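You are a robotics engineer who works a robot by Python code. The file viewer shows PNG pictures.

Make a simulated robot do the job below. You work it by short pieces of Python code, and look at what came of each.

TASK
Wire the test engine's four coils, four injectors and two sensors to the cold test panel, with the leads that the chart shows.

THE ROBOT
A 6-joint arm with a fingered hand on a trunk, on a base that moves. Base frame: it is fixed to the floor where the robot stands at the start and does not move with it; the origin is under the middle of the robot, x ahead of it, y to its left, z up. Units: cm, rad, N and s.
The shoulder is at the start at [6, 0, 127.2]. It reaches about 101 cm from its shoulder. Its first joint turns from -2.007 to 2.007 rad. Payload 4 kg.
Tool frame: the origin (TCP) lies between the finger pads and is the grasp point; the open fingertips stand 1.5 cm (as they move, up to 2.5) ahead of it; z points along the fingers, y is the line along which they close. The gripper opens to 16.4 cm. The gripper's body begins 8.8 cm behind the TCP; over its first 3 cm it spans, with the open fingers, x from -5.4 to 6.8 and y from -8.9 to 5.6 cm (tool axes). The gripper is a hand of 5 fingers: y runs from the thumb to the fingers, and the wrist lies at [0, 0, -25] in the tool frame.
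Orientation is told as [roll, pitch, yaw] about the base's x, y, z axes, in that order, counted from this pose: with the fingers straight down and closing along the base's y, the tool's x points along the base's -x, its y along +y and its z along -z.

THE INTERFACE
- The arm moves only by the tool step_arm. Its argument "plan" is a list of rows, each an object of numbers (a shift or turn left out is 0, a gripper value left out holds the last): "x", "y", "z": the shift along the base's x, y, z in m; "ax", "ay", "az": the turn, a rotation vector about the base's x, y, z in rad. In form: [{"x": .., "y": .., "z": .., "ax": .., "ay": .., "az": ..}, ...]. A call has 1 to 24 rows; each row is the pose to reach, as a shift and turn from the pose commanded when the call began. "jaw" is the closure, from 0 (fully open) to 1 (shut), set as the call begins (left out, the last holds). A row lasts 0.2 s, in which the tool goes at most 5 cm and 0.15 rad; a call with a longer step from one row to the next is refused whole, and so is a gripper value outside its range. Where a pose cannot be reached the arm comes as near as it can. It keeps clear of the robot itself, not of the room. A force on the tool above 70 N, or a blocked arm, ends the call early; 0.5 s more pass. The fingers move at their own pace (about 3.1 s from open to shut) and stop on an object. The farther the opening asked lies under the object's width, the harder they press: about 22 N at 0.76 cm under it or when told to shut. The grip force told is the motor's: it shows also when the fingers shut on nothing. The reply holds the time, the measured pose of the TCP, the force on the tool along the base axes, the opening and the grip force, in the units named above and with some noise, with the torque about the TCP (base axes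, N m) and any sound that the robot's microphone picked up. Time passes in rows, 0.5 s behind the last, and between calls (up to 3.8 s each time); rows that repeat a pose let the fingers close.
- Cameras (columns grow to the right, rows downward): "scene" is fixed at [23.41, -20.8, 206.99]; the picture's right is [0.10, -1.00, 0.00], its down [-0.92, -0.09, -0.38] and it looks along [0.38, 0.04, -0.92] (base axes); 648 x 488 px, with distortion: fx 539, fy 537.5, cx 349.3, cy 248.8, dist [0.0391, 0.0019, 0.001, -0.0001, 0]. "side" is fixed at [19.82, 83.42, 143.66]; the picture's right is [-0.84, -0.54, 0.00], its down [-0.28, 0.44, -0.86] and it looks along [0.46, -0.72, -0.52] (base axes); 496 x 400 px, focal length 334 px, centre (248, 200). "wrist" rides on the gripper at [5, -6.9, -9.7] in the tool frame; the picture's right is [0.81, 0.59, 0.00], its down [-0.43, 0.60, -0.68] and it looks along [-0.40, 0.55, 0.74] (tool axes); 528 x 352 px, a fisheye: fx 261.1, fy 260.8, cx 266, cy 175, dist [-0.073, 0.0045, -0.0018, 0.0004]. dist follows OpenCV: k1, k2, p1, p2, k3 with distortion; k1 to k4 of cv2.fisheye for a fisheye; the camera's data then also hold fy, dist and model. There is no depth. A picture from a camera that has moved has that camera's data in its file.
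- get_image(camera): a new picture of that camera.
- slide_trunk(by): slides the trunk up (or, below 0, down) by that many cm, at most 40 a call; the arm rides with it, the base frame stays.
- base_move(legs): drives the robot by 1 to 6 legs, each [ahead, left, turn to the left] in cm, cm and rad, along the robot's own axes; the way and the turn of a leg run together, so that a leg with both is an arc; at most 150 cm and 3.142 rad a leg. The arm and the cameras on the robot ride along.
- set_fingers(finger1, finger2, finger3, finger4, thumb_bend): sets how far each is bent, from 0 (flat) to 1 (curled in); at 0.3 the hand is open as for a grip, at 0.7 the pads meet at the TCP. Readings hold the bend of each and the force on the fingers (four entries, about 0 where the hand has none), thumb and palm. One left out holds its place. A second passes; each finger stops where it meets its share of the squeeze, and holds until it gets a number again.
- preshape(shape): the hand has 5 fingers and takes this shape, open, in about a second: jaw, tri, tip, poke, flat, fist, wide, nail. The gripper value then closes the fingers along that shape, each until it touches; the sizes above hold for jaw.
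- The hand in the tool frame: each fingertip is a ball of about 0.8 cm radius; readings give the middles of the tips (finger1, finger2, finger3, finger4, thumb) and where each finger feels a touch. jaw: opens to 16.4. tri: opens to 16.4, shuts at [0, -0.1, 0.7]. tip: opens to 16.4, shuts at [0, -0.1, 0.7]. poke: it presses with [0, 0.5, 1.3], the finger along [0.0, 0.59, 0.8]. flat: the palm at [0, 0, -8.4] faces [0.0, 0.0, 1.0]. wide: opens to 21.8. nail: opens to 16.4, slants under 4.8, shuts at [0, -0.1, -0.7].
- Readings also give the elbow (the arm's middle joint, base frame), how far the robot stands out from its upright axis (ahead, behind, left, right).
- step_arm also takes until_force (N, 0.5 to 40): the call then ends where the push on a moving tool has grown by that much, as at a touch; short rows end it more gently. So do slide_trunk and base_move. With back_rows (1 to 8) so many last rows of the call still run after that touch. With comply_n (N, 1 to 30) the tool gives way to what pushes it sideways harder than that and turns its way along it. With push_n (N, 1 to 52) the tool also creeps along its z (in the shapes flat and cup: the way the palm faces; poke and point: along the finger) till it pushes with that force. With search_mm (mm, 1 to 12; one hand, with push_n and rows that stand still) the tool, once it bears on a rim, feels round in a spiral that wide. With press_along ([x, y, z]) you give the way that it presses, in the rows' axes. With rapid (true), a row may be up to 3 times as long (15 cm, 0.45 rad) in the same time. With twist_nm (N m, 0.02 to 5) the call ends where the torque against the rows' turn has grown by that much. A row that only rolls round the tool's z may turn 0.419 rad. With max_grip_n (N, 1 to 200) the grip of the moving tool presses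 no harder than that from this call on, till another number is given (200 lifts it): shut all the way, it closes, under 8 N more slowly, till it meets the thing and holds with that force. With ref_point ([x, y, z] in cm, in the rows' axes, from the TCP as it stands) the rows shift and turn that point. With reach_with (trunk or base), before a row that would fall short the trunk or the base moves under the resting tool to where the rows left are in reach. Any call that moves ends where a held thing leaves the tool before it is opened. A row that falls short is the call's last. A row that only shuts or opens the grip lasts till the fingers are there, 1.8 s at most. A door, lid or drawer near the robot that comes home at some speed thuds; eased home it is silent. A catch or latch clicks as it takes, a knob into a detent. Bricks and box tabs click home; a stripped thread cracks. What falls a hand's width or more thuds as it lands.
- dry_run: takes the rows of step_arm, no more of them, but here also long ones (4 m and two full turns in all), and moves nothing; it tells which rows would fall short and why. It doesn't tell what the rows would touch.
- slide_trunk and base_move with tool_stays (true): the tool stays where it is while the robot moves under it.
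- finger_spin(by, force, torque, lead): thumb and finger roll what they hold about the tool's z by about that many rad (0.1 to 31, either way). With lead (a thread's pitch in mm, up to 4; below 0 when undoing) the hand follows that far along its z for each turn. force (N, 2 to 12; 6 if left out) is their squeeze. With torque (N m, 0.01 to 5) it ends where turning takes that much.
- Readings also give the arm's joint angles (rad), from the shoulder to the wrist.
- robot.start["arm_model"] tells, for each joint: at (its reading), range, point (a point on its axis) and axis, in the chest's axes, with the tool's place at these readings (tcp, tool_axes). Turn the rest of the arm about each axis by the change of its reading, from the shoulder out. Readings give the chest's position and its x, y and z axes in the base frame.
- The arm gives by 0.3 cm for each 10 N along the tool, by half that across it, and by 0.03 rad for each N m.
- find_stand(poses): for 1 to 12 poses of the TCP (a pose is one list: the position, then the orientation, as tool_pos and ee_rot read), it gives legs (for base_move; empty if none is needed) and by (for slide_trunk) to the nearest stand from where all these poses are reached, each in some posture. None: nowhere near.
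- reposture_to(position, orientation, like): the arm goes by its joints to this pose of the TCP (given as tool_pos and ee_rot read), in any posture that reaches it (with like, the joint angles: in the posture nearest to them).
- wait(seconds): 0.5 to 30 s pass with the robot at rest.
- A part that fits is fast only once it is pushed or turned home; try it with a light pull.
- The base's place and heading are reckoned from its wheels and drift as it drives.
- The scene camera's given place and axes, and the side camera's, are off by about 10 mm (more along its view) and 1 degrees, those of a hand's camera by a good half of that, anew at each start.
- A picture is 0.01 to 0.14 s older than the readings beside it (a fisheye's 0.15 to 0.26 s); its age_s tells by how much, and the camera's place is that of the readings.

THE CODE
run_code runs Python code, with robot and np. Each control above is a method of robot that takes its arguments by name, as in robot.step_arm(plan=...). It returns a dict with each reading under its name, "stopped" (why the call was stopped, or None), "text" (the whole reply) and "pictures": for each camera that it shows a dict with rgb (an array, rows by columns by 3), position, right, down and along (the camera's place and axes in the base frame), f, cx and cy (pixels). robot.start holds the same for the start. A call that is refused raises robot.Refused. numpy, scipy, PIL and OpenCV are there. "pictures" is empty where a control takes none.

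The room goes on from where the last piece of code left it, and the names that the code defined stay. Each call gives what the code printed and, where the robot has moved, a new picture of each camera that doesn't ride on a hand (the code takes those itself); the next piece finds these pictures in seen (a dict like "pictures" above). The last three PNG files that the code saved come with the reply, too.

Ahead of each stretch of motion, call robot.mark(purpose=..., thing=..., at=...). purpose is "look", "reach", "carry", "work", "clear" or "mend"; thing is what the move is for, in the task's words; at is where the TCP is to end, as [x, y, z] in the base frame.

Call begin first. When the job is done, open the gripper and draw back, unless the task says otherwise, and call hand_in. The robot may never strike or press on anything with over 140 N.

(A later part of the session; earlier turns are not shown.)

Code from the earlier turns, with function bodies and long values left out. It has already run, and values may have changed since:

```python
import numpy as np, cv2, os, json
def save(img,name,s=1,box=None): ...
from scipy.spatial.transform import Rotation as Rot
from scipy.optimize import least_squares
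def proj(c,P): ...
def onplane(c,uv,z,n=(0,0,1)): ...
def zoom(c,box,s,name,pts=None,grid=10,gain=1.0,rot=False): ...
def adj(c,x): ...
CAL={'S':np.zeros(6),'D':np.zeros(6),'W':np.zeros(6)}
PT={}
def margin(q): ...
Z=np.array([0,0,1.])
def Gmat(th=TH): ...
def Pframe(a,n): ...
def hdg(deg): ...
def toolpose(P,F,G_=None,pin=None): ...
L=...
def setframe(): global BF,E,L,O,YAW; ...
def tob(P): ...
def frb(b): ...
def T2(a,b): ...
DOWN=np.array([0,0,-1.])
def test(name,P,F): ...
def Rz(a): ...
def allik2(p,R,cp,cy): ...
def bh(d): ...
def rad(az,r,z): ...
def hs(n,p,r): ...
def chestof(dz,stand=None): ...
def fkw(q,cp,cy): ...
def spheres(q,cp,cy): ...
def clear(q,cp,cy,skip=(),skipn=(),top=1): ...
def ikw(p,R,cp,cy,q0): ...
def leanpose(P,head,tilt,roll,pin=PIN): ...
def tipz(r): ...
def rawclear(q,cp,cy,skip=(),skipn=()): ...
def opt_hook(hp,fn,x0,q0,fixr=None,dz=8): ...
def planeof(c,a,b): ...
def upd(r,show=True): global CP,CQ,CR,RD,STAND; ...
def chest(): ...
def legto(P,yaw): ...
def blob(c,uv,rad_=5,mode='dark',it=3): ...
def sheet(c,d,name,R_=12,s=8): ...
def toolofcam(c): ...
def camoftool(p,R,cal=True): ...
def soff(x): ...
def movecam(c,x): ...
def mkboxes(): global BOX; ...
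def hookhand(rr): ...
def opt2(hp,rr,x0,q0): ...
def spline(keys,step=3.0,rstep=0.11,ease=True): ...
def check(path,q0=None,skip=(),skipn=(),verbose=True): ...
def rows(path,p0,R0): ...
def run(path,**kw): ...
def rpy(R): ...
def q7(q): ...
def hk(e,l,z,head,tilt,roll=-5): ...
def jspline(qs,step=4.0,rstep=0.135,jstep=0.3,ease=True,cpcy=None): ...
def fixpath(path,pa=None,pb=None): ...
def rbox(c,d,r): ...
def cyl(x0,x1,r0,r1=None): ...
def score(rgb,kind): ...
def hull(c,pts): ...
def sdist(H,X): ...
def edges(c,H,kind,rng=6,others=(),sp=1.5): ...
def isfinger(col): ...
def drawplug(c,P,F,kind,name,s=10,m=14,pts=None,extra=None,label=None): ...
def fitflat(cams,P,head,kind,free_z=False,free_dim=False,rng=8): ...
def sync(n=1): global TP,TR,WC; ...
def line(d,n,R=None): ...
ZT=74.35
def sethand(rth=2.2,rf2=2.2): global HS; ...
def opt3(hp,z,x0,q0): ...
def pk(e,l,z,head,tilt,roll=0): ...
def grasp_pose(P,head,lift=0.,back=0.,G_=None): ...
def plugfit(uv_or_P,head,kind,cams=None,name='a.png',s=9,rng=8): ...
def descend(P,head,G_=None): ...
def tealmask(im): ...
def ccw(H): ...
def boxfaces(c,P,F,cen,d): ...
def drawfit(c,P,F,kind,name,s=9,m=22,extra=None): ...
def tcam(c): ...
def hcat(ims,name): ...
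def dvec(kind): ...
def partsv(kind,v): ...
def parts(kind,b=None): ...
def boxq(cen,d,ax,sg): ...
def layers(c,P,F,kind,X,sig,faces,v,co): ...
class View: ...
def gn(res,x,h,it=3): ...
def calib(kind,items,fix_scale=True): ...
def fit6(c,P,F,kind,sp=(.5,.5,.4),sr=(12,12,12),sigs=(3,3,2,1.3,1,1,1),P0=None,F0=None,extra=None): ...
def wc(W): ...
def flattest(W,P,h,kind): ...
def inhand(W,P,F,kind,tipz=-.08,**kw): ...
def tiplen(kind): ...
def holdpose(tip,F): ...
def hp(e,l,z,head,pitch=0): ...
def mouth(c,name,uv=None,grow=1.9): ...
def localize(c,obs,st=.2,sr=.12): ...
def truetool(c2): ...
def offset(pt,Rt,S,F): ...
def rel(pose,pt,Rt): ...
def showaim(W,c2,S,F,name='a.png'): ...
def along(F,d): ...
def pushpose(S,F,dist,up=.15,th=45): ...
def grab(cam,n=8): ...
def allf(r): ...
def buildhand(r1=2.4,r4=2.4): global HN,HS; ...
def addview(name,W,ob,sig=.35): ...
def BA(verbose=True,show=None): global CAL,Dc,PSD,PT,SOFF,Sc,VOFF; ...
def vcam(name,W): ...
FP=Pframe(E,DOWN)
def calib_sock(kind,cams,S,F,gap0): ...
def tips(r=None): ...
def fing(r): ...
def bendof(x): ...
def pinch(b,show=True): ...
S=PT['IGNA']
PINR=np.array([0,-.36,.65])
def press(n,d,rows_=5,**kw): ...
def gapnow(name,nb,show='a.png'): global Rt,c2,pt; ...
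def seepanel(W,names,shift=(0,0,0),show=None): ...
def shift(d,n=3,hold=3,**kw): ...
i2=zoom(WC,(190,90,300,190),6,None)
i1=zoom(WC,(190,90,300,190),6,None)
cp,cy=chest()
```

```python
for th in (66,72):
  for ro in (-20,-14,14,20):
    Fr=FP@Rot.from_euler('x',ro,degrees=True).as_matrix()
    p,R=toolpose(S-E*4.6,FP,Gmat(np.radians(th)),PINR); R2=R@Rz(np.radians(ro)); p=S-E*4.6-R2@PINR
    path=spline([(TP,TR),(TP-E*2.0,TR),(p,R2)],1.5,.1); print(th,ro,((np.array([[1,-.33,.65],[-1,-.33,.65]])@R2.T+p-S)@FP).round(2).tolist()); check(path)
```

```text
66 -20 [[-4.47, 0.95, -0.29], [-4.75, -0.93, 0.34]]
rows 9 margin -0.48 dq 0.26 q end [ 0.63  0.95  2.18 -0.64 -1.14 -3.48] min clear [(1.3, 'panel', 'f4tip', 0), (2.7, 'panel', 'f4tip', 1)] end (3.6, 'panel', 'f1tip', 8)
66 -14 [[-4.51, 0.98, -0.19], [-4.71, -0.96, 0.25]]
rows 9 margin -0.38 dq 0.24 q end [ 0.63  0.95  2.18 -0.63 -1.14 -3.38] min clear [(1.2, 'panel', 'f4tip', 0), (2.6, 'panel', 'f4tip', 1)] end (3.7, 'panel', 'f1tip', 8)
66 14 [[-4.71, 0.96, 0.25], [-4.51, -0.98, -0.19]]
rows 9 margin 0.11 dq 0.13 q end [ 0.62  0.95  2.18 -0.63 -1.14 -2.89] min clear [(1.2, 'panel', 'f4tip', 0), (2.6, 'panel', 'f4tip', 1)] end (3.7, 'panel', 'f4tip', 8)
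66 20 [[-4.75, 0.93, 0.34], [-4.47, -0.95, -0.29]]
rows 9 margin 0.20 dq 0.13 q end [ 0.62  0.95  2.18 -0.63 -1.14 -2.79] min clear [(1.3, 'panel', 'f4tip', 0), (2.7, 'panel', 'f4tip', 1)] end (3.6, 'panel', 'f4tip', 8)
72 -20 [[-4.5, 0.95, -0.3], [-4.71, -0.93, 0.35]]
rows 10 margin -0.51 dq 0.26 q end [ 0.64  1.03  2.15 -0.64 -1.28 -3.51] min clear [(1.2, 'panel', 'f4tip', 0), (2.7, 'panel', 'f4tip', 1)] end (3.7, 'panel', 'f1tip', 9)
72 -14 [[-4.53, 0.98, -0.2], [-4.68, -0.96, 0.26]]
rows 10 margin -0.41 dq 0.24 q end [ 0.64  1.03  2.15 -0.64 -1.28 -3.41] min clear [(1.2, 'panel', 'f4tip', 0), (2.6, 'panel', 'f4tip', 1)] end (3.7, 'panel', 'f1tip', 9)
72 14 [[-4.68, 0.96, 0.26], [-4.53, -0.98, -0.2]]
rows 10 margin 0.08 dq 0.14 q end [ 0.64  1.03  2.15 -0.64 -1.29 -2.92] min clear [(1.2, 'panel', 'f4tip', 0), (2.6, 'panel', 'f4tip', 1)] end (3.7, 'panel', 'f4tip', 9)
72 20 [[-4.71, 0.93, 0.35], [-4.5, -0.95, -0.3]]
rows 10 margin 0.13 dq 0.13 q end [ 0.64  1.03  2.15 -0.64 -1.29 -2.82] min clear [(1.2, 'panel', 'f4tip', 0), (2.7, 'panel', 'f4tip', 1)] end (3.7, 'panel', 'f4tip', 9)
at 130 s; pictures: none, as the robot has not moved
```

```python
R2=toolpose(S,FP,Gmat(np.radians(70)),PINR)[1]@Rz(np.radians(13)); pg=S-E*4.75-R2@PINR
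robot.mark(purpose='mend',thing='red lead plug in IGN A: press home from behind',at=pg.round(1).tolist())
r=shift(-E*.65,2,0); r=pinch(.63); sync()
path=spline([(TP,TR),(TP-E*2.0,TR),(pg,R2)],1.5,.12); check(path); r=run(path); fing(r); sync(4)
def localize(c,obs,st=.2,sr=.12):
    def res(x):
        e=((proj(adj(c,x),[PT[k] for k in obs])-np.array(list(obs.values())))/.35).ravel()
        return np.r_[e/(1+(e/3)**2)**.25,x[:3]/st,x[3:]/np.radians(sr)]
    s=least_squares(res,np.zeros(6)); c2=adj(c,s.x); sd=np.sqrt(np.diag(np.linalg.inv(s.jac.T@s.jac)))
    print('view shift (bench)',(c2['position']-c['position'])@BF.T,'rot',np.degrees(s.x[3:]),'sd',sd[:3],'res',{k:(proj(c2,PT[k])[0]-obs[k]).round(1).tolist() for k in obs}); return c2
gapnow('IGNA',['IGNB','IGNC','TEMP','IGND']); save(WC['rgb'],'b.png',2)
```

```text
t=131.2 tcp [ 74.51  12.55 105.34] F [0.1, -0.2, -0.5] q [ 0.47  0.72  2.04 -1.01 -0.31 -2.56] stop: None ['touch: [[1.0, -0.25, 0.7], -, -, [-0.89, -0.21, 0.59], -]', "joints allow a turn about the tool's z of: [5.585, -0.349]"]
   bend 0.66 0.67 f1 [ 1.67 -0.21  0.73] f4 [-1.53 -0.22  0.59] forces [5.4, 0.1, 0.0, 5.4, 0.0, 0.0] F bench [ 0.  -0.2 -0.5]
   bench [ -2.12  18.   105.31]
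t=132.6 tcp [ 74.51  12.54 105.35] F [0.03, 0.11, -0.17] q [ 0.47  0.72  2.03 -1.   -0.31 -2.56] stop: None 
   bend 0.63 0.63 f1 [ 2.25 -0.65  0.71] f4 [-2.2  -0.58  0.7 ] forces [0.1, 0.1, 0.1, 0.0, 0.1, 0.0] F bench [ 0.1  0.1 -0.2]
rows 8 margin 0.07 dq 0.17 q end [ 0.64  1.    2.17 -0.64 -1.24 -2.93] min clear [(1.5, 'panel', 'f4tip', 0), (2.9, 'panel', 'f4tip', 1)] end (3.9, 'panel', 'f4tip', 7)
t=134.7 tcp [ 71.29  11.86 104.93] F [0.3, 0.7, 0.3] q [ 0.64  0.99  2.18 -0.64 -1.25 -2.93] stop: None ["joints allow a turn about the tool's z of: [5.934, 0.0]"]
   err [-0.07 -0.19  0.06] [-0.01 -0.08 -0.06] bench [ -5.59  17.92 104.97]
   bend 0.63 0.63 f1 [ 2.25 -0.65  0.71] f4 [-2.04 -0.67  0.67] forces [0.0, 0.1, 0.1, 0.1, 0.0, 0.0] F bench [0.5 0.6 0.3]
view shift (bench) [0.07 0.1  0.12] rot [0.   0.   0.03] sd [0.04 0.05 0.06] res {'IGNB': [-0.1, -0.1], 'TEMP': [0.1, 0.1]}
gap 0.72 [-2.12 -0.02  0.22] {'x': [-0.47, -0.02, 0.22, -0.11, 5.32, -0.02, 0.91, 0.06], 'sd': [0.04, 0.02, 0.03, 0.56, 0.34, 0.32], 'cost': 28} 
 tips from socket [[-4.81, 2.33, 0.04], [-4.51, -1.85, -0.9]]
at 135 s; pictures: scene, side, a.png, b.png
```

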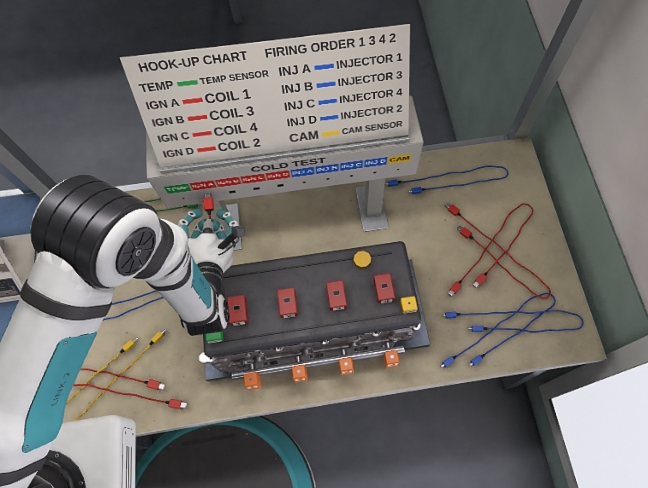

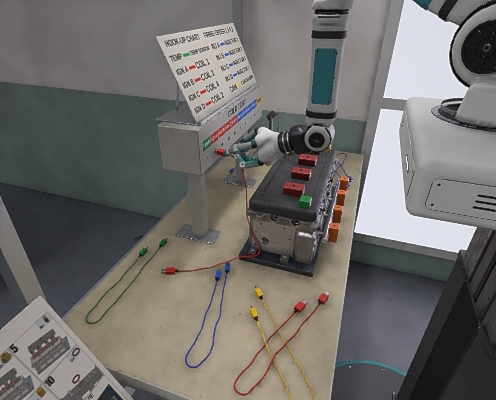

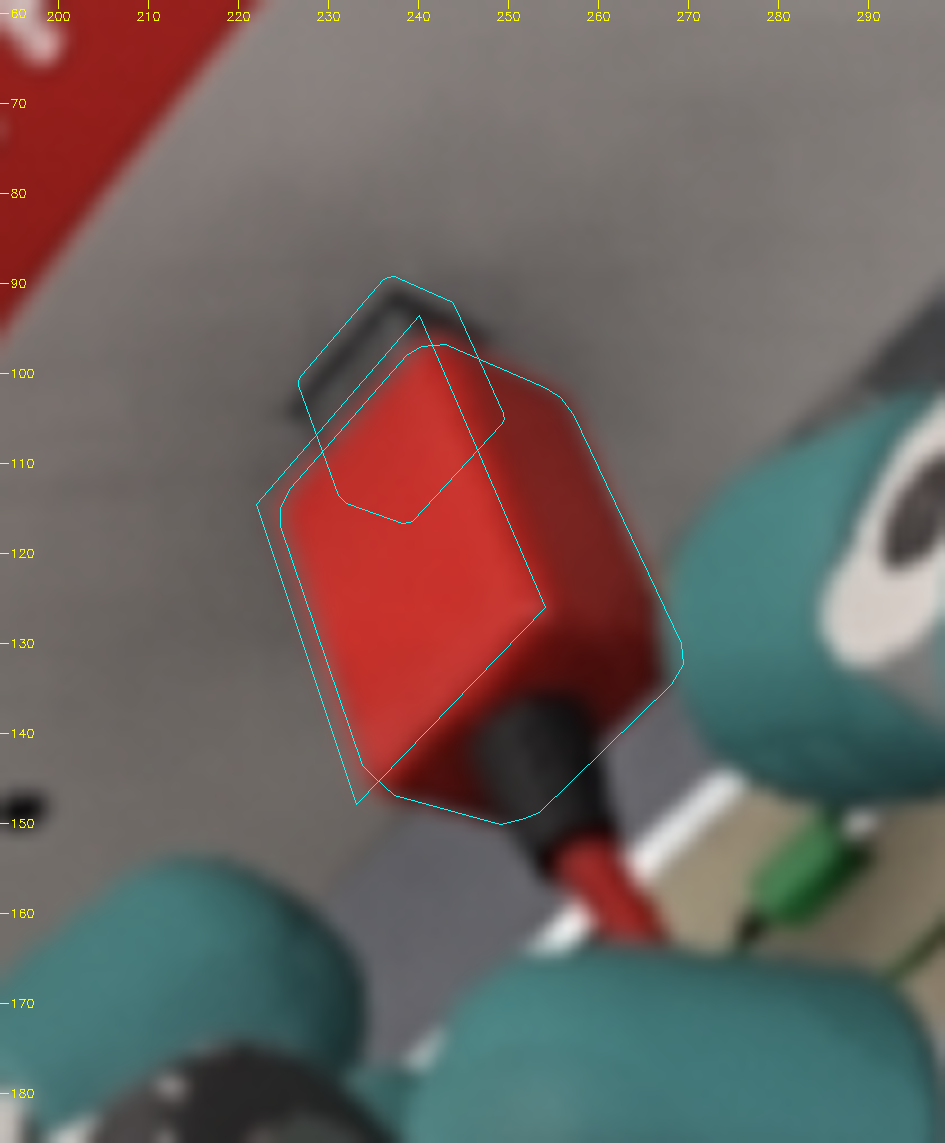

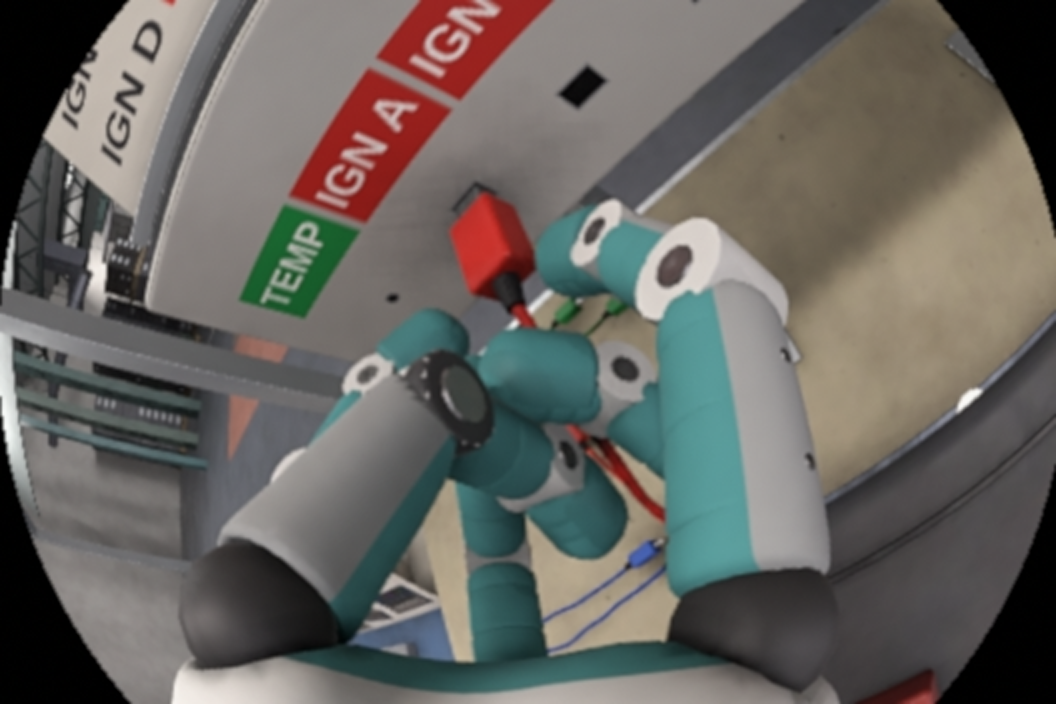

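```python
r=shift(E*.3+L*.12-Z*.35,2,0); r=pinch(.69); r=upd(robot.wait(seconds=.5)); fing(r); sync(4)
gapnow('IGNA',['IGNB','IGNC','TEMP','IGND'])
```

```text
t=135.6 tcp [ 71.42  11.99 104.66] F [1.2, 0.2, 0.2] q [ 0.63  1.    2.17 -0.63 -1.25 -2.93] stop: None ["joints allow a turn about the tool's z of: [5.934, 0.0]"]
   bend 0.63 0.63 f1 [ 2.25 -0.65  0.71] f4 [-2.04 -0.67  0.67] forces [0.0, 0.0, 0.0, 0.0, 0.0, 0.1] F bench [ 1.2 -0.1  0.2]
   bench [ -5.33  18.13 104.66]
t=136.9 tcp [ 71.42  11.98 104.68] F [0.0, 0.18, 0.03] q [ 0.63  1.    2.17 -0.63 -1.25 -2.93] stop: None ['touch: [[0.32, -0.46, 0.87], -, -, [-0.33, -0.28, 0.94], -]']
   bend 0.69 0.69 f1 [ 0.96 -0.26  0.73] f4 [-1.03 -0.25  0.69] forces [0.7, 0.0, 0.0, 0.7, 0.1, 0.0] F bench [0.  0.2 0. ]
t=137.4 tcp [ 71.41  11.99 104.67] F [-0.24, -0.06, -0.11] q [ 0.63  1.    2.17 -0.63 -1.25 -2.93] stop: None ['touch: [[0.35, -0.34, 0.95], -, -, [-0.23, -0.24, 0.98], -]']
   bend 0.69 0.69 f1 [ 0.93 -0.28  0.55] f4 [-1.03 -0.25  0.69] forces [1.1, 0.0, 0.0, 0.8, 0.0, 0.1] F bench [-0.2 -0.  -0.1]
view shift (bench) [0.13 0.03 0.09] rot [-0.01 -0.01  0.03] sd [0.04 0.04 0.06] res {'IGNB': [-0.1, -0.0], 'TEMP': [0.1, 0.0]}
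gap 0.70 [-2.09 -0.08  0.23] {'x': [-0.45, -0.08, 0.23, 0.82, 4.66, 0.99, 0.83, 0.06], 'sd': [0.05, 0.03, 0.03, 0.59, 0.36, 0.37], 'cost': 17} 
 tips from socket [[-4.71, 0.81, 0.39], [-4.44, -1.11, 0.05]]
at 137 s; pictures: scene, side, a.png
```

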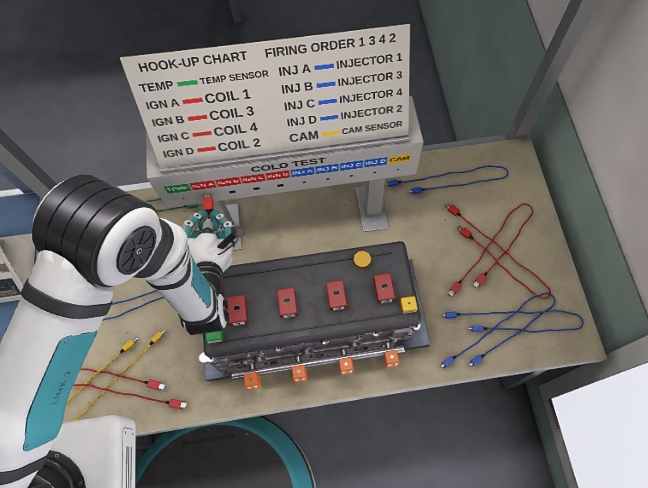

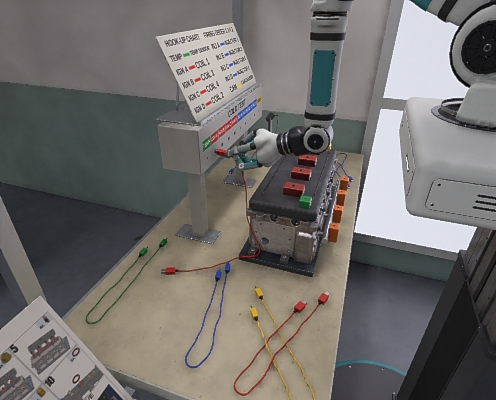

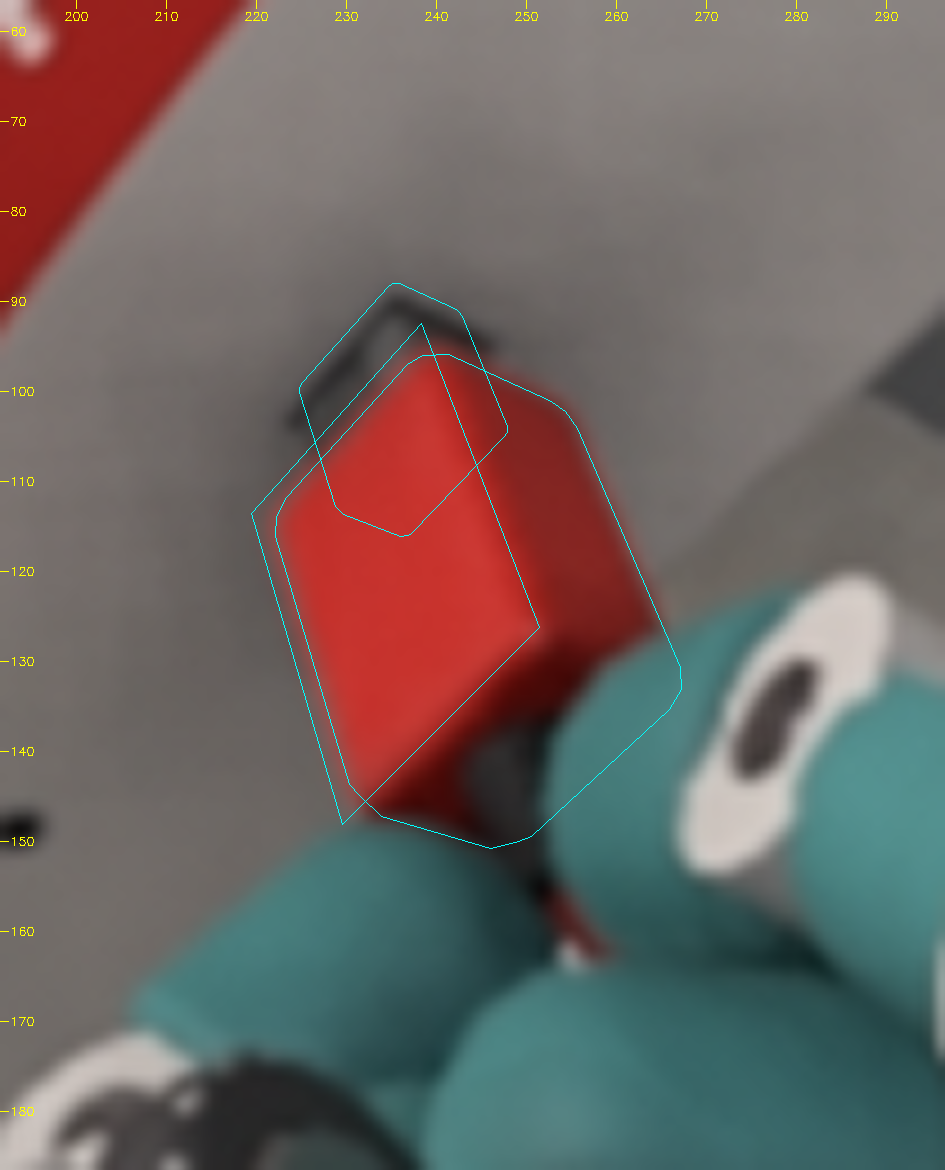

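```python
robot.mark(purpose='work',thing='red lead plug in IGN A: press home',at=(TP+E*1.8).round(1).tolist())
r=shift(E*.45-L*.1+Z*.15,2,0)
r=press(9,E,7); print(np.array(RD['wrist_force'])@BF.T); gapnow('IGNA',['IGNB','IGNC','TEMP','IGND'],'a.png')
r=press(14,E,7); print(np.array(RD['wrist_force'])@BF.T); gapnow('IGNA',['IGNB','IGNC','TEMP','IGND'],'b.png')
```

```text
t=138.3 tcp [ 71.67  12.09 104.75] F [-4.5, 0.0, -0.7] q [ 0.63  1.    2.16 -0.63 -1.24 -2.93] stop: None ['touch: [[0.94, -0.66, 1.4], -, -, [-0.42, -0.49, 1.34], -]', "joints allow a turn about the tool's z of: [5.934, 0.0]"]
   bend 0.68 0.7 f1 [ 1.26 -0.38  0.62] f4 [-0.84 -0.34  0.5 ] forces [2.1, 0.0, 0.0, 2.8, 0.0, 0.0] F bench [-4.4  1.1 -0.7]
   bench [ -5.05  18.1  104.77]
t=140.0 tcp [ 71.79  11.92 104.87] F [-6.94, -2.05, 0.81] q [ 0.62  1.    2.16 -0.62 -1.23 -2.92] stop: None ['touch: [[0.66, -1.01, 1.26], -, -, [-0.32, -0.92, 1.17], -]', "joints allow a turn about the tool's z of: [5.934, 0.0]"]
   bend 0.67 0.7 f1 [ 1.04 -0.74  0.84] f4 [-0.72 -0.71  0.67] forces [7.4, 0.0, 0.0, 6.4, 0.0, 0.0] F bench [-7.2 -0.3  0.8]
[-10.74  -0.96   0.4 ]
view shift (bench) [ 0.2   0.09 -0.01] rot [-0.01 -0.01  0.03] sd [0.04 0.04 0.06] res {'IGNB': [-0.1, -0.0], 'TEMP': [0.1, 0.0]}
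gap 0.28 [-1.68  0.04  0.1 ] {'x': [-0.03, 0.04, 0.1, 0.36, 1.13, -1.93, 0.77, -0.03], 'sd': [0.07, 0.04, 0.04, 0.66, 0.4, 0.51], 'cost': 18} 
 tips from socket [[-3.94, 1.03, -0.03], [-3.97, -0.69, -0.44]]
t=141.8 tcp [ 72.02  12.11 104.84] F [-10.15, -2.83, -0.54] q [ 0.62  1.    2.15 -0.62 -1.23 -2.92] stop: None ['touch: [[0.7, -1.1, 1.44], -, -, [-0.36, -1.0, 1.28], -]', "joints allow a turn about the tool's z of: [5.934, 0.0]", 'heard: snap']
   bend 0.67 0.69 f1 [ 1.04 -0.74  0.84] f4 [-0.75 -0.77  0.68] forces [7.1, 0.0, 0.0, 7.5, 0.0, 0.0] F bench [-10.5  -0.3  -0.5]
[-11.84   0.45   0.  ]
view shift (bench) [0.03 0.05 0.11] rot [0.   0.01 0.01] sd [0.04 0.04 0.05] res {'IGNB': [-0.0, -0.0], 'TEMP': [0.0, 0.0]}
gap -0.14 [-1.26 -0.02  0.09] {'x': [0.39, -0.02, 0.09, 0.27, 1.36, -0.43, 0.7, 0.02], 'sd': [0.07, 0.04, 0.05, 0.67, 0.46, 0.58], 'cost': 17} 
 tips from socket [[-3.58, 1.02, -0.04], [-3.58, -0.71, -0.5]]
at 142 s; pictures: scene, side, a.png, b.png
```

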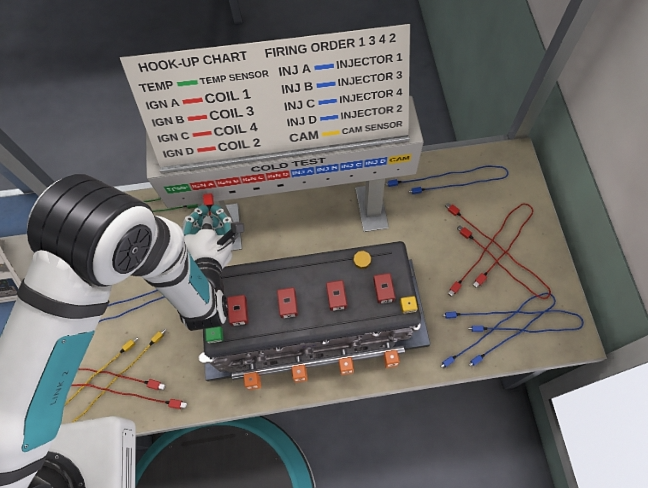

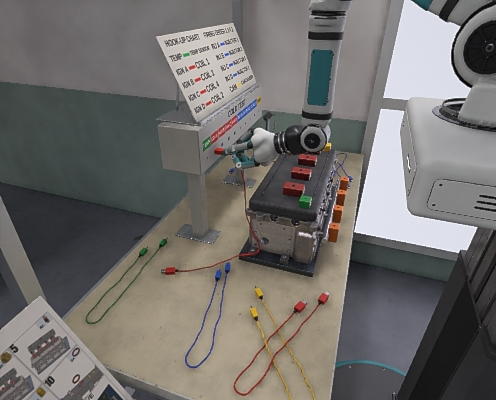

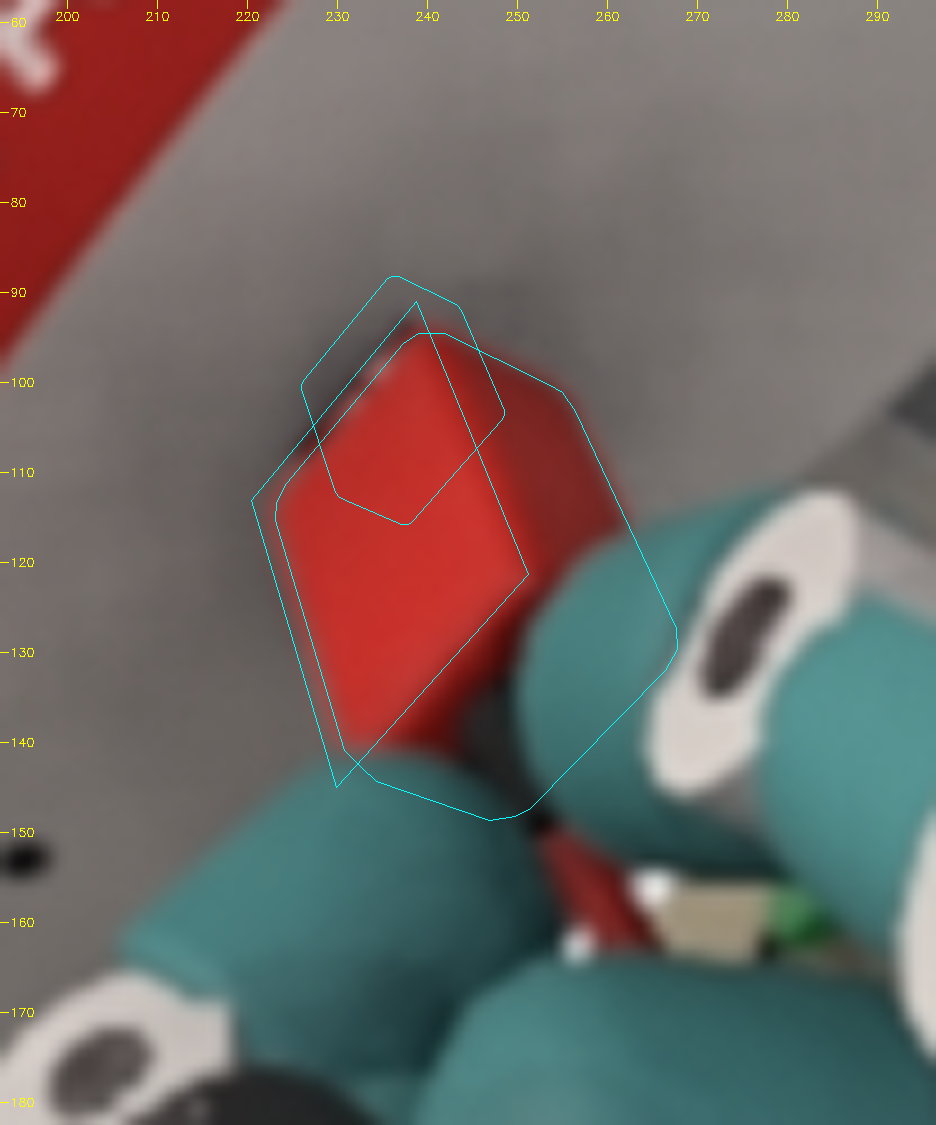

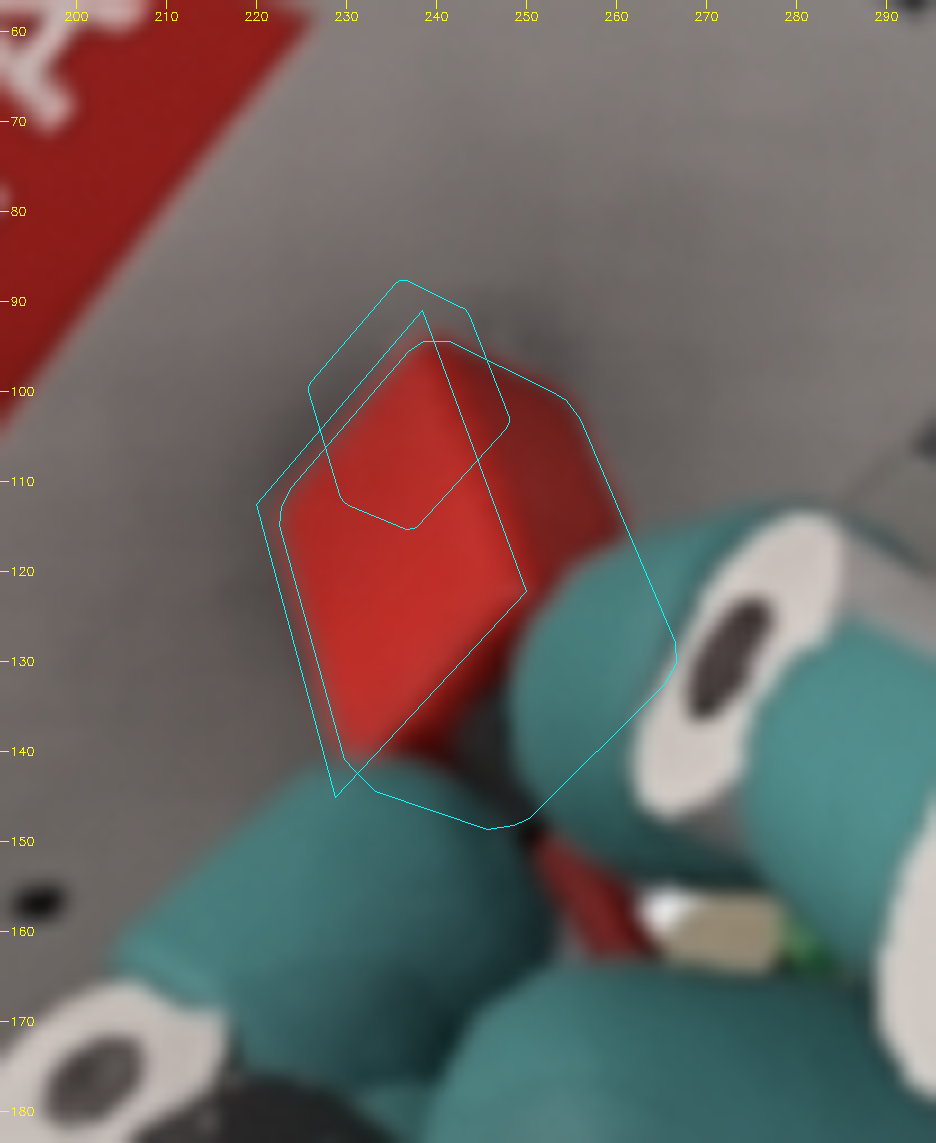

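```python
robot.mark(purpose='work',thing='red lead plug in IGN A: check with a light pull',at=(TP-E*.7).round(1).tolist())
r=shift(-E*.5,2,0); r=pinch(.78); r=upd(robot.wait(seconds=.5)); fing(r)
r=shift(-E*.4,3,3); gapnow('IGNA',['IGNB','IGNC','TEMP','IGND'],'a.png')
```

```text
t=142.7 tcp [ 72.05  12.2  104.65] F [-3.5, -2.5, -0.6] q [ 0.62  1.    2.15 -0.62 -1.23 -2.92] stop: None ['touch: [[0.59, -1.02, 1.2], -, -, [-0.36, -0.98, 1.31], -]', "joints allow a turn about the tool's z of: [5.934, 0.0]"]
   bend 0.67 0.69 f1 [ 1.07 -0.94  0.84] f4 [-0.76 -0.8   0.73] forces [2.9, 0.0, 0.0, 3.6, 0.0, 0.0] F bench [-4.  -1.6 -0.6]
   bench [ -4.44  18.18 104.74]
t=144.6 tcp [ 72.33  12.25 104.69] F [1.21, -0.32, -0.27] q [ 0.62  1.    2.15 -0.62 -1.23 -2.92] stop: None ['touch: [[0.06, -0.57, 0.46], -, -, [-0.25, -0.61, 0.45], -]']
   bend 0.73 0.71 f1 [ 0.4  -0.12  0.19] f4 [-0.76 -0.33  0.36] forces [3.5, 0.1, 0.0, 3.7, 0.1, 0.0] F bench [ 1.1 -0.6 -0.3]
t=145.1 tcp [ 72.32  12.23 104.72] F [1.77, -0.66, -0.24] q [ 0.62  1.    2.15 -0.62 -1.23 -2.92] stop: None ['touch: [[0.17, -0.44, 0.6], -, -, [-0.25, -0.56, 0.52], -]']
   bend 0.73 0.71 f1 [ 0.4  -0.12  0.19] f4 [-0.76 -0.33  0.36] forces [3.1, 0.1, 0.0, 3.8, 0.0, 0.1] F bench [ 1.6 -1.1 -0.2]
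t=146.5 tcp [ 71.95  12.16 104.87] F [6.15, 1.35, 0.14] q [ 0.62  1.    2.16 -0.62 -1.24 -2.92] stop: None ['touch: [[0.09, -0.62, 0.7], -, -, [-0.25, -0.75, 0.8], -]', "joints allow a turn about the tool's z of: [5.934, 0.0]"]
   bend 0.73 0.71 f1 [ 0.32 -0.18  0.21] f4 [-0.76 -0.33  0.36] forces [0.9, 0.0, 0.0, 2.8, 0.1, 0.1] F bench [ 6.3 -0.2  0.1]
   bench [ -4.65  18.03 104.85]
view shift (bench) [0.11 0.16 0.14] rot [ 0.01 -0.    0.04] sd [0.04 0.04 0.05] res {'IGNB': [-0.1, -0.1], 'TEMP': [0.1, 0.1]}
gap -0.12 [-1.27 -0.15 -0.08] {'x': [0.37, -0.15, -0.08, 0.39, -3.37, 2.86, 1.4, 0.01], 'sd': [0.04, 0.03, 0.03, 0.59, 0.4, 0.42], 'cost': 16} 
 tips from socket [[-4.31, 0.16, -0.0], [-4.03, -0.86, -0.31]]
at 147 s; pictures: scene, side, a.png
```

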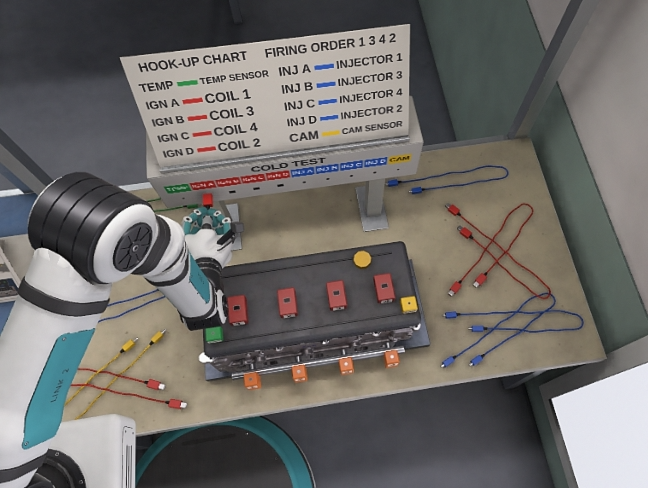

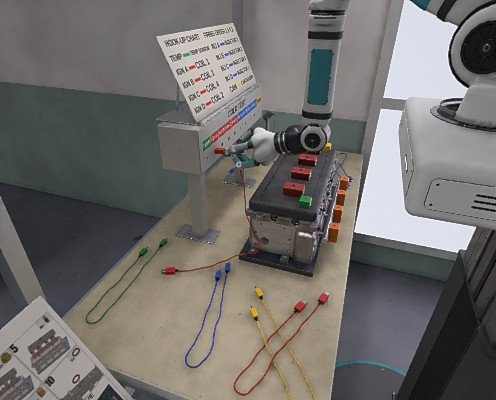

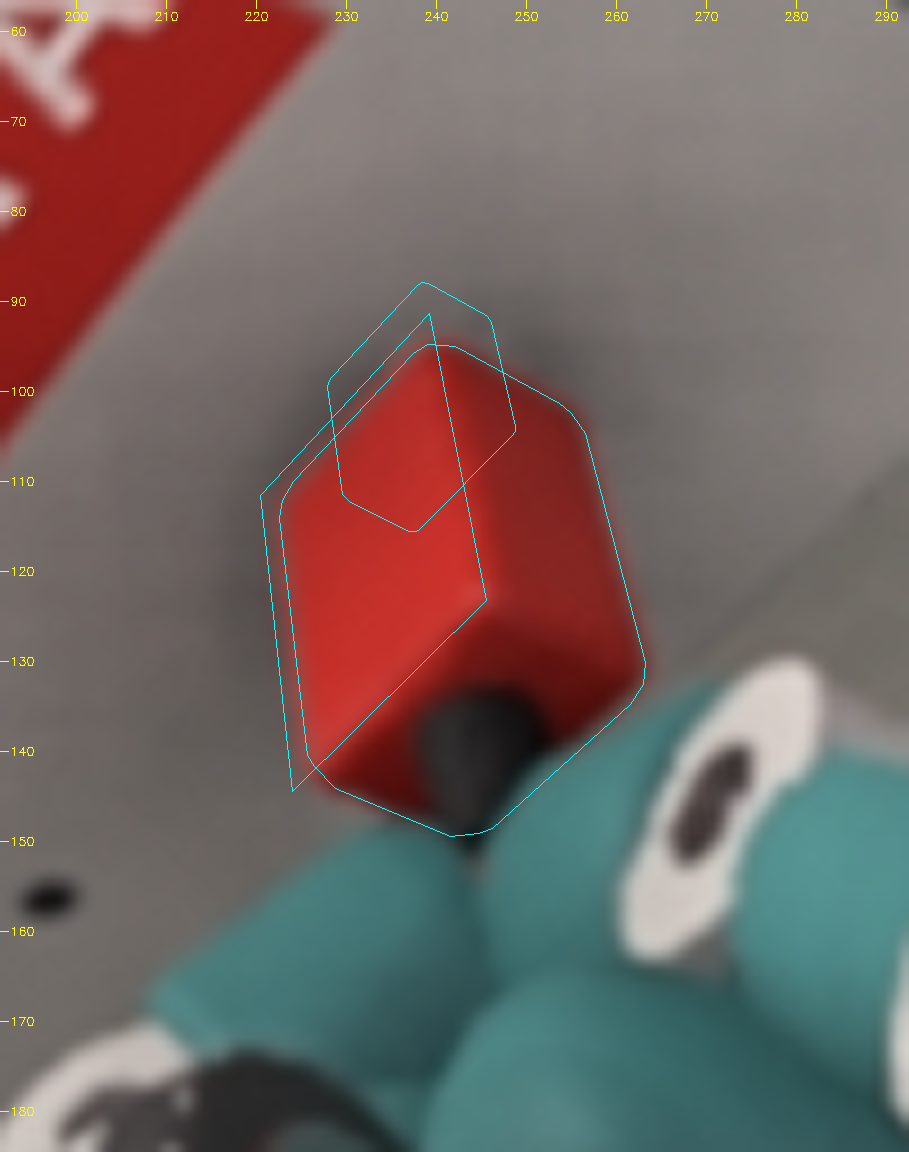

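```python
DONE={'IGNA':'snap, held 6 N'}
S_=grab('scene',6); D_=grab('side',8)
Sc_=adj(S_,CAL['S']); Dc_=adj(D_,CAL['D'])
hcat([zoom(D_,(145,250,205,290),12,None),zoom(S_,(120,200,200,290),6,None)],'a.png')
P=onplane(Dc_,(171,270.5),ZT+.7); print(tob(P))
TH=np.radians(43); G=Gmat(TH); PIN=np.array([0,-.47,.70])
cp,cy=chest(); buildhand(2.4,2.4)
for nm,(p,R) in dict(pick=toolpose(frb([6,42,ZT+.9]),Pframe(bh(0),DOWN)),c1=toolpose(PT['c1']+Z*2,Pframe(DOWN,E)),c1b=toolpose(PT['c1']+Z*3.5,Pframe(DOWN,E),Gmat(np.radians(65))),c1r=toolpose(PT['c1']+Z*2,Pframe(DOWN,-E)),c1rb=toolpose(PT['c1']+Z*3.5,Pframe(DOWN,-E),Gmat(np.radians(65)))).items():
    for s in allik2(p,R,cp,cy): print(nm,np.round(s,2),'m %.2f'%margin(np.array(s)).min(),clear(np.array(s),cp,cy,skipn=('f1tip','f4tip')))
```

```text
[ 5.92 39.12 75.05]
pick [-0.08  1.6   1.4  -3.05  0.61 -0.02] m -0.19 (0.6, 'table', 'f3pip')
pick [-0.08  1.6   1.4   0.09 -0.61  3.12] m -0.12 (0.6, 'table', 'f2pip')
c1 [1.   0.9  2.39 2.24 0.91 2.98] m 0.03 (2.3, 'c1', 'f1dip')
c1 [ 1.    0.9   2.39 -0.9  -0.91 -0.17] m 0.17 (2.3, 'c1', 'f1dip')
c1b [ 0.79  0.67  2.37  2.17  0.37 -2.95] m 0.05 (4.4, 'c1', 'f1dip')
c1b [ 0.79  0.67  2.37 -0.97 -0.37  0.19] m 0.19 (4.4, 'c1', 'f1dip')
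c1r [ 0.42  1.13  1.5  -0.32  1.3   2.93] m 0.07 (-0.2, 'panel', 'wrist')
c1r [ 0.42  1.13  1.5   2.82 -1.3  -0.21] m 0.04 (-0.2, 'panel', 'wrist')
c1rb [ 0.49  0.85  1.86 -0.27  0.84  2.87] m 0.13 (4.4, 'c1', 'f4dip')
c1rb [ 0.49  0.85  1.86  2.87 -0.84 -0.27] m -0.01 (4.4, 'c1', 'f4dip')
at 147 s; pictures: a.png
```

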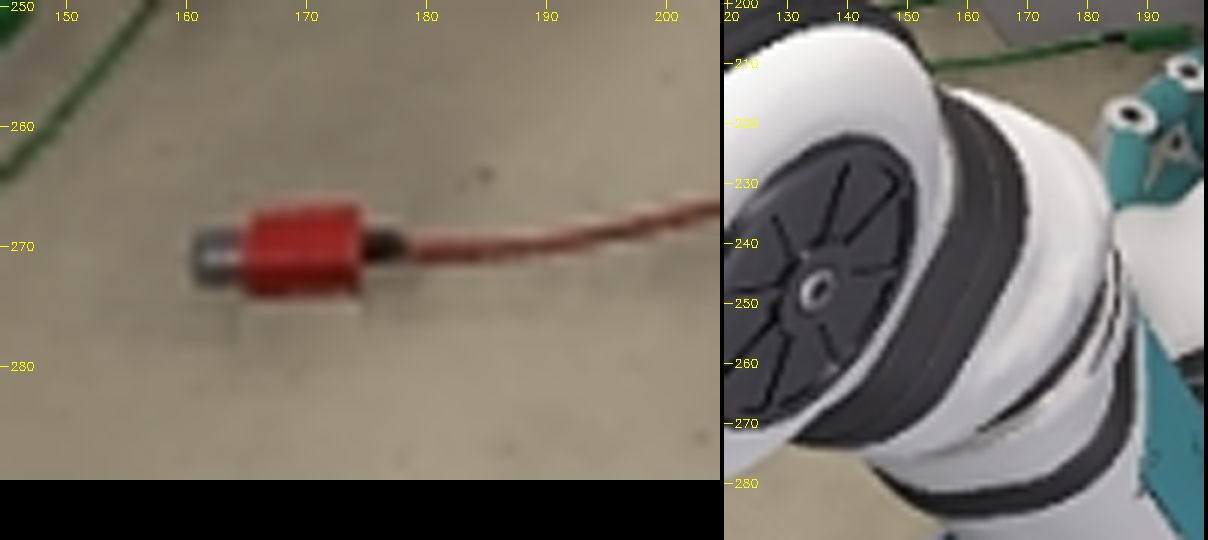

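```python
a_=onplane(Dc_,(161,271),ZT+.7); b_=onplane(Dc_,(177.5,270),ZT+.7); h=np.degrees(np.arctan2(*(a_-b_)[1::-1])); print(h-YAW)
PP,PH=plugfit((169.5,270.5),h,'red',[Dc_],s=14)
for dz in (0,-8,-15):
  for th in (35,43):
    p,R=toolpose(PP-hdg(PH)*.7+Z*.2,Pframe(hdg(PH),DOWN),Gmat(np.radians(th)))
    for s in allik2(p,R,cp+Z*dz,cy): print(dz,th,np.round(s,2),'m %.2f'%margin(np.array(s)).min(),clear(np.array(s),cp+Z*dz,cy,skipn=('f1tip','f4tip')))
```

```text
24.70337228379664
plug [77.59 35.3  75.09] bench [ 6.25 39.34 75.09] head 40.3 (bench 26.4) res 0.07 [22]
0 35 [0.13 1.57 1.32 2.25 0.43 0.34] m 0.61 (1.4, 'table', 'f3dip')
0 35 [ 0.13  1.57  1.32 -0.89 -0.43 -2.8 ] m 0.20 (1.4, 'table', 'f2dip')
0 43 [0.16 1.62 1.33 2.36 0.6  0.2 ] m 0.50 (0.7, 'table', 'f3pip')
0 43 [ 0.16  1.62  1.33 -0.78 -0.6  -2.94] m 0.06 (0.7, 'table', 'f2pip')
-8 35 [0.13 1.35 1.55 2.25 0.42 0.34] m 0.61 (1.4, 'table', 'f2dip')
-8 35 [ 0.13  1.35  1.55 -0.89 -0.42 -2.8 ] m 0.20 (1.4, 'table', 'f2dip')
-8 43 [0.16 1.39 1.57 2.37 0.61 0.19] m 0.50 (0.7, 'table', 'f2pip')
-8 43 [ 0.16  1.39  1.57 -0.77 -0.61 -2.95] m 0.05 (0.7, 'table', 'f2pip')
-15 35 [0.13 1.16 1.7  2.19 0.4  0.41] m 0.68 (1.4, 'table', 'f2dip')
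-15 35 [ 0.13  1.16  1.7  -0.96 -0.4  -2.73] m 0.27 (1.4, 'table', 'f2dip')
-15 43 [0.16 1.2  1.73 2.34 0.59 0.23] m 0.53 (0.7, 'table', 'f2pip')
-15 43 [ 0.16  1.2   1.73 -0.8  -0.59 -2.91] m 0.09 (0.7, 'table', 'f2pip')
at 147 s; pictures: a.png
```

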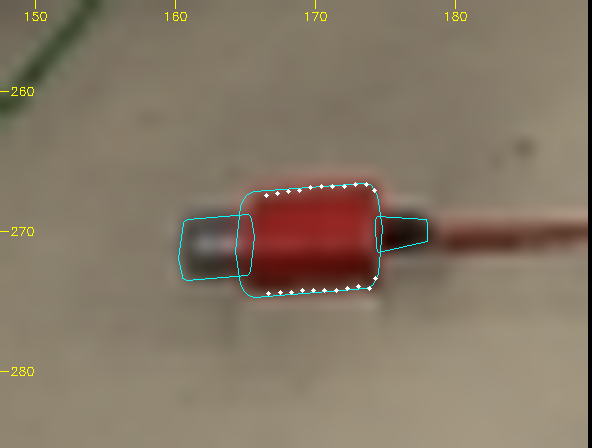

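```python
TH=np.radians(35); G=Gmat(TH); PIN=np.array([0,-.45,.70]); XG=-.65
def grasp_pose(P,head,lift=0.,back=0.,G_=None):
    F=Pframe(hdg(head),DOWN); Q=np.array([P[0],P[1],ZT+.9+lift])+(XG-back)*F[:,0]
    return toolpose(Q,F,G_,PIN)
def ikc(pose,q0,cpcy=None):
    cp,cy=cpcy or chest(); q,e=ikw(pose[0],pose[1],cp,cy,np.array(q0,float))
    if e>2e-3 or margin(q).min()<0: print('   !! ik',e,q)
    return q
def plan(items,verbose=True,skip=(),skipn=(),**kw):
    """items: poses (p,R), (p,R,seed) or joint vectors"""
    qs=[CQ]
    for it in items: qs.append(ikc(it[:2],it[2] if len(it)==3 else qs[-1]) if isinstance(it,tuple) else np.array(it,float))
    path,Q=jspline(qs,**kw); path=fixpath(path)
    if verbose:
        check(path,skip=skip,skipn=skipn); print('   way',[tob(p).round(0).astype(int).tolist() for p,_ in path[::max(1,len(path)//9)]])
    return path
gp=grasp_pose(PP,PH,4.5,.5)
R45=toolpose(S,FP,Gmat(np.radians(50)))[1]@Rz(np.radians(12))
path=plan([(TP-E*1.5+Z*2.0,TR),(frb([-8,28,106]),R45),(frb([-1,37,92]),gp[1]),gp])
```

```text
rows 14 margin 0.07 dq 0.14 q end [ 0.13  1.44  1.47 -0.87 -0.44 -2.83] min clear [(1.6, 'panel', 'cam', 8), (2.1, 'panel', 'cam', 7)] end (3.4, 'panel', 'wrist', 13)
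   way [[-6, 18, 106], [-6, 21, 108], [-7, 24, 107], [-8, 28, 106], [-8, 30, 104], [-7, 32, 102], [-6, 34, 100], [-5, 35, 97], [-3, 36, 95], [-1, 37, 92], [1, 37, 89], [3, 38, 85], [4, 38, 82], [5, 38, 80]]
at 147 s; pictures: none, as the robot has not moved
```

```python
robot.mark(purpose='clear',thing='red lead plug in IGN A',at=(TP-E*1.5+Z*2).round(1).tolist())
r=shift(E*.3,1,0); r=pinch(.62); sync()
path=plan([(TP-E*1.5+Z*2.0,TR),(frb([-9.5,29,105]),R45),(frb([-2,39,90]),gp[1]),gp])
print(clear(ikc(grasp_pose(PP,PH),check(path,verbose=False)[2]),*chest(),skip=('table',),top=2))
mm,w,_,_=check(path,verbose=False)
if mm>0 and w[0]>1.9:
    robot.mark(purpose='reach',thing='red lead: free plug for coil 1',at=gp[0].round(1).tolist())
    r=run(path); fing(r); sync(3); save(WC['rgb'],'b.png',2)
```

```text
t=147.1 tcp [ 71.98  12.17 104.85] F [2.5, 0.8, -0.5] q [ 0.62  1.    2.16 -0.62 -1.23 -2.92] stop: None ['touch: [[0.14, -0.59, 0.71], -, -, [-0.31, -0.7, 0.65], -]', "joints allow a turn about the tool's z of: [5.934, 0.0]"]
   bend 0.73 0.71 f1 [ 0.28 -0.12  0.11] f4 [-0.76 -0.33  0.36] forces [3.0, 0.1, 0.1, 3.5, 0.1, 0.1] F bench [ 2.6  0.2 -0.5]
   bench [ -4.61  18.04 104.84]
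t=148.2 tcp [ 71.96  12.12 104.9 ] F [0.96, 0.36, 0.09] q [ 0.62  1.    2.16 -0.62 -1.23 -2.92] stop: None 
   bend 0.63 0.62 f1 [ 2.16 -0.66  0.69] f4 [-2.28 -0.85  0.74] forces [0.1, 0.0, 0.0, 0.0, 0.0, 0.0] F bench [1.  0.1 0.1]
rows 14 margin 0.01 dq 0.14 q end [ 0.13  1.44  1.46 -0.88 -0.43 -2.82] min clear [(3.4, 'panel', 'wrist', 13), (3.7, 'panel', 'cam', 8)] end (3.4, 'panel', 'wrist', 13)
   way [[-6, 18, 107], [-7, 21, 108], [-8, 24, 107], [-9, 28, 106], [-10, 31, 104], [-9, 33, 101], [-8, 35, 99], [-6, 37, 97], [-4, 38, 94], [-2, 39, 91], [0, 39, 88], [2, 39, 85], [4, 39, 81], [5, 38, 80]]
[(4.7, 'elugs', 'wrist'), (4.7, 'panel', 'wrist')]
t=152.2 tcp [76.04 34.4  79.79] F [0.8, 0.3, -0.1] q [ 0.13  1.44  1.47 -0.86 -0.44 -2.83] stop: None ["joints allow a turn about the tool's z of: [5.76, -0.175]"]
   err [ 0.07  0.32 -0.21] [ 0.08 -0.26  0.08] bench [ 4.67 38.78 79.85]
   bend 0.62 0.62 f1 [ 2.34 -0.76  0.67] f4 [-2.28 -0.85  0.74] forces [0.1, 0.0, 0.0, 0.0, 0.0, 0.0] F bench [ 0.8  0.1 -0.1]
at 152 s; pictures: scene, side, b.png
```

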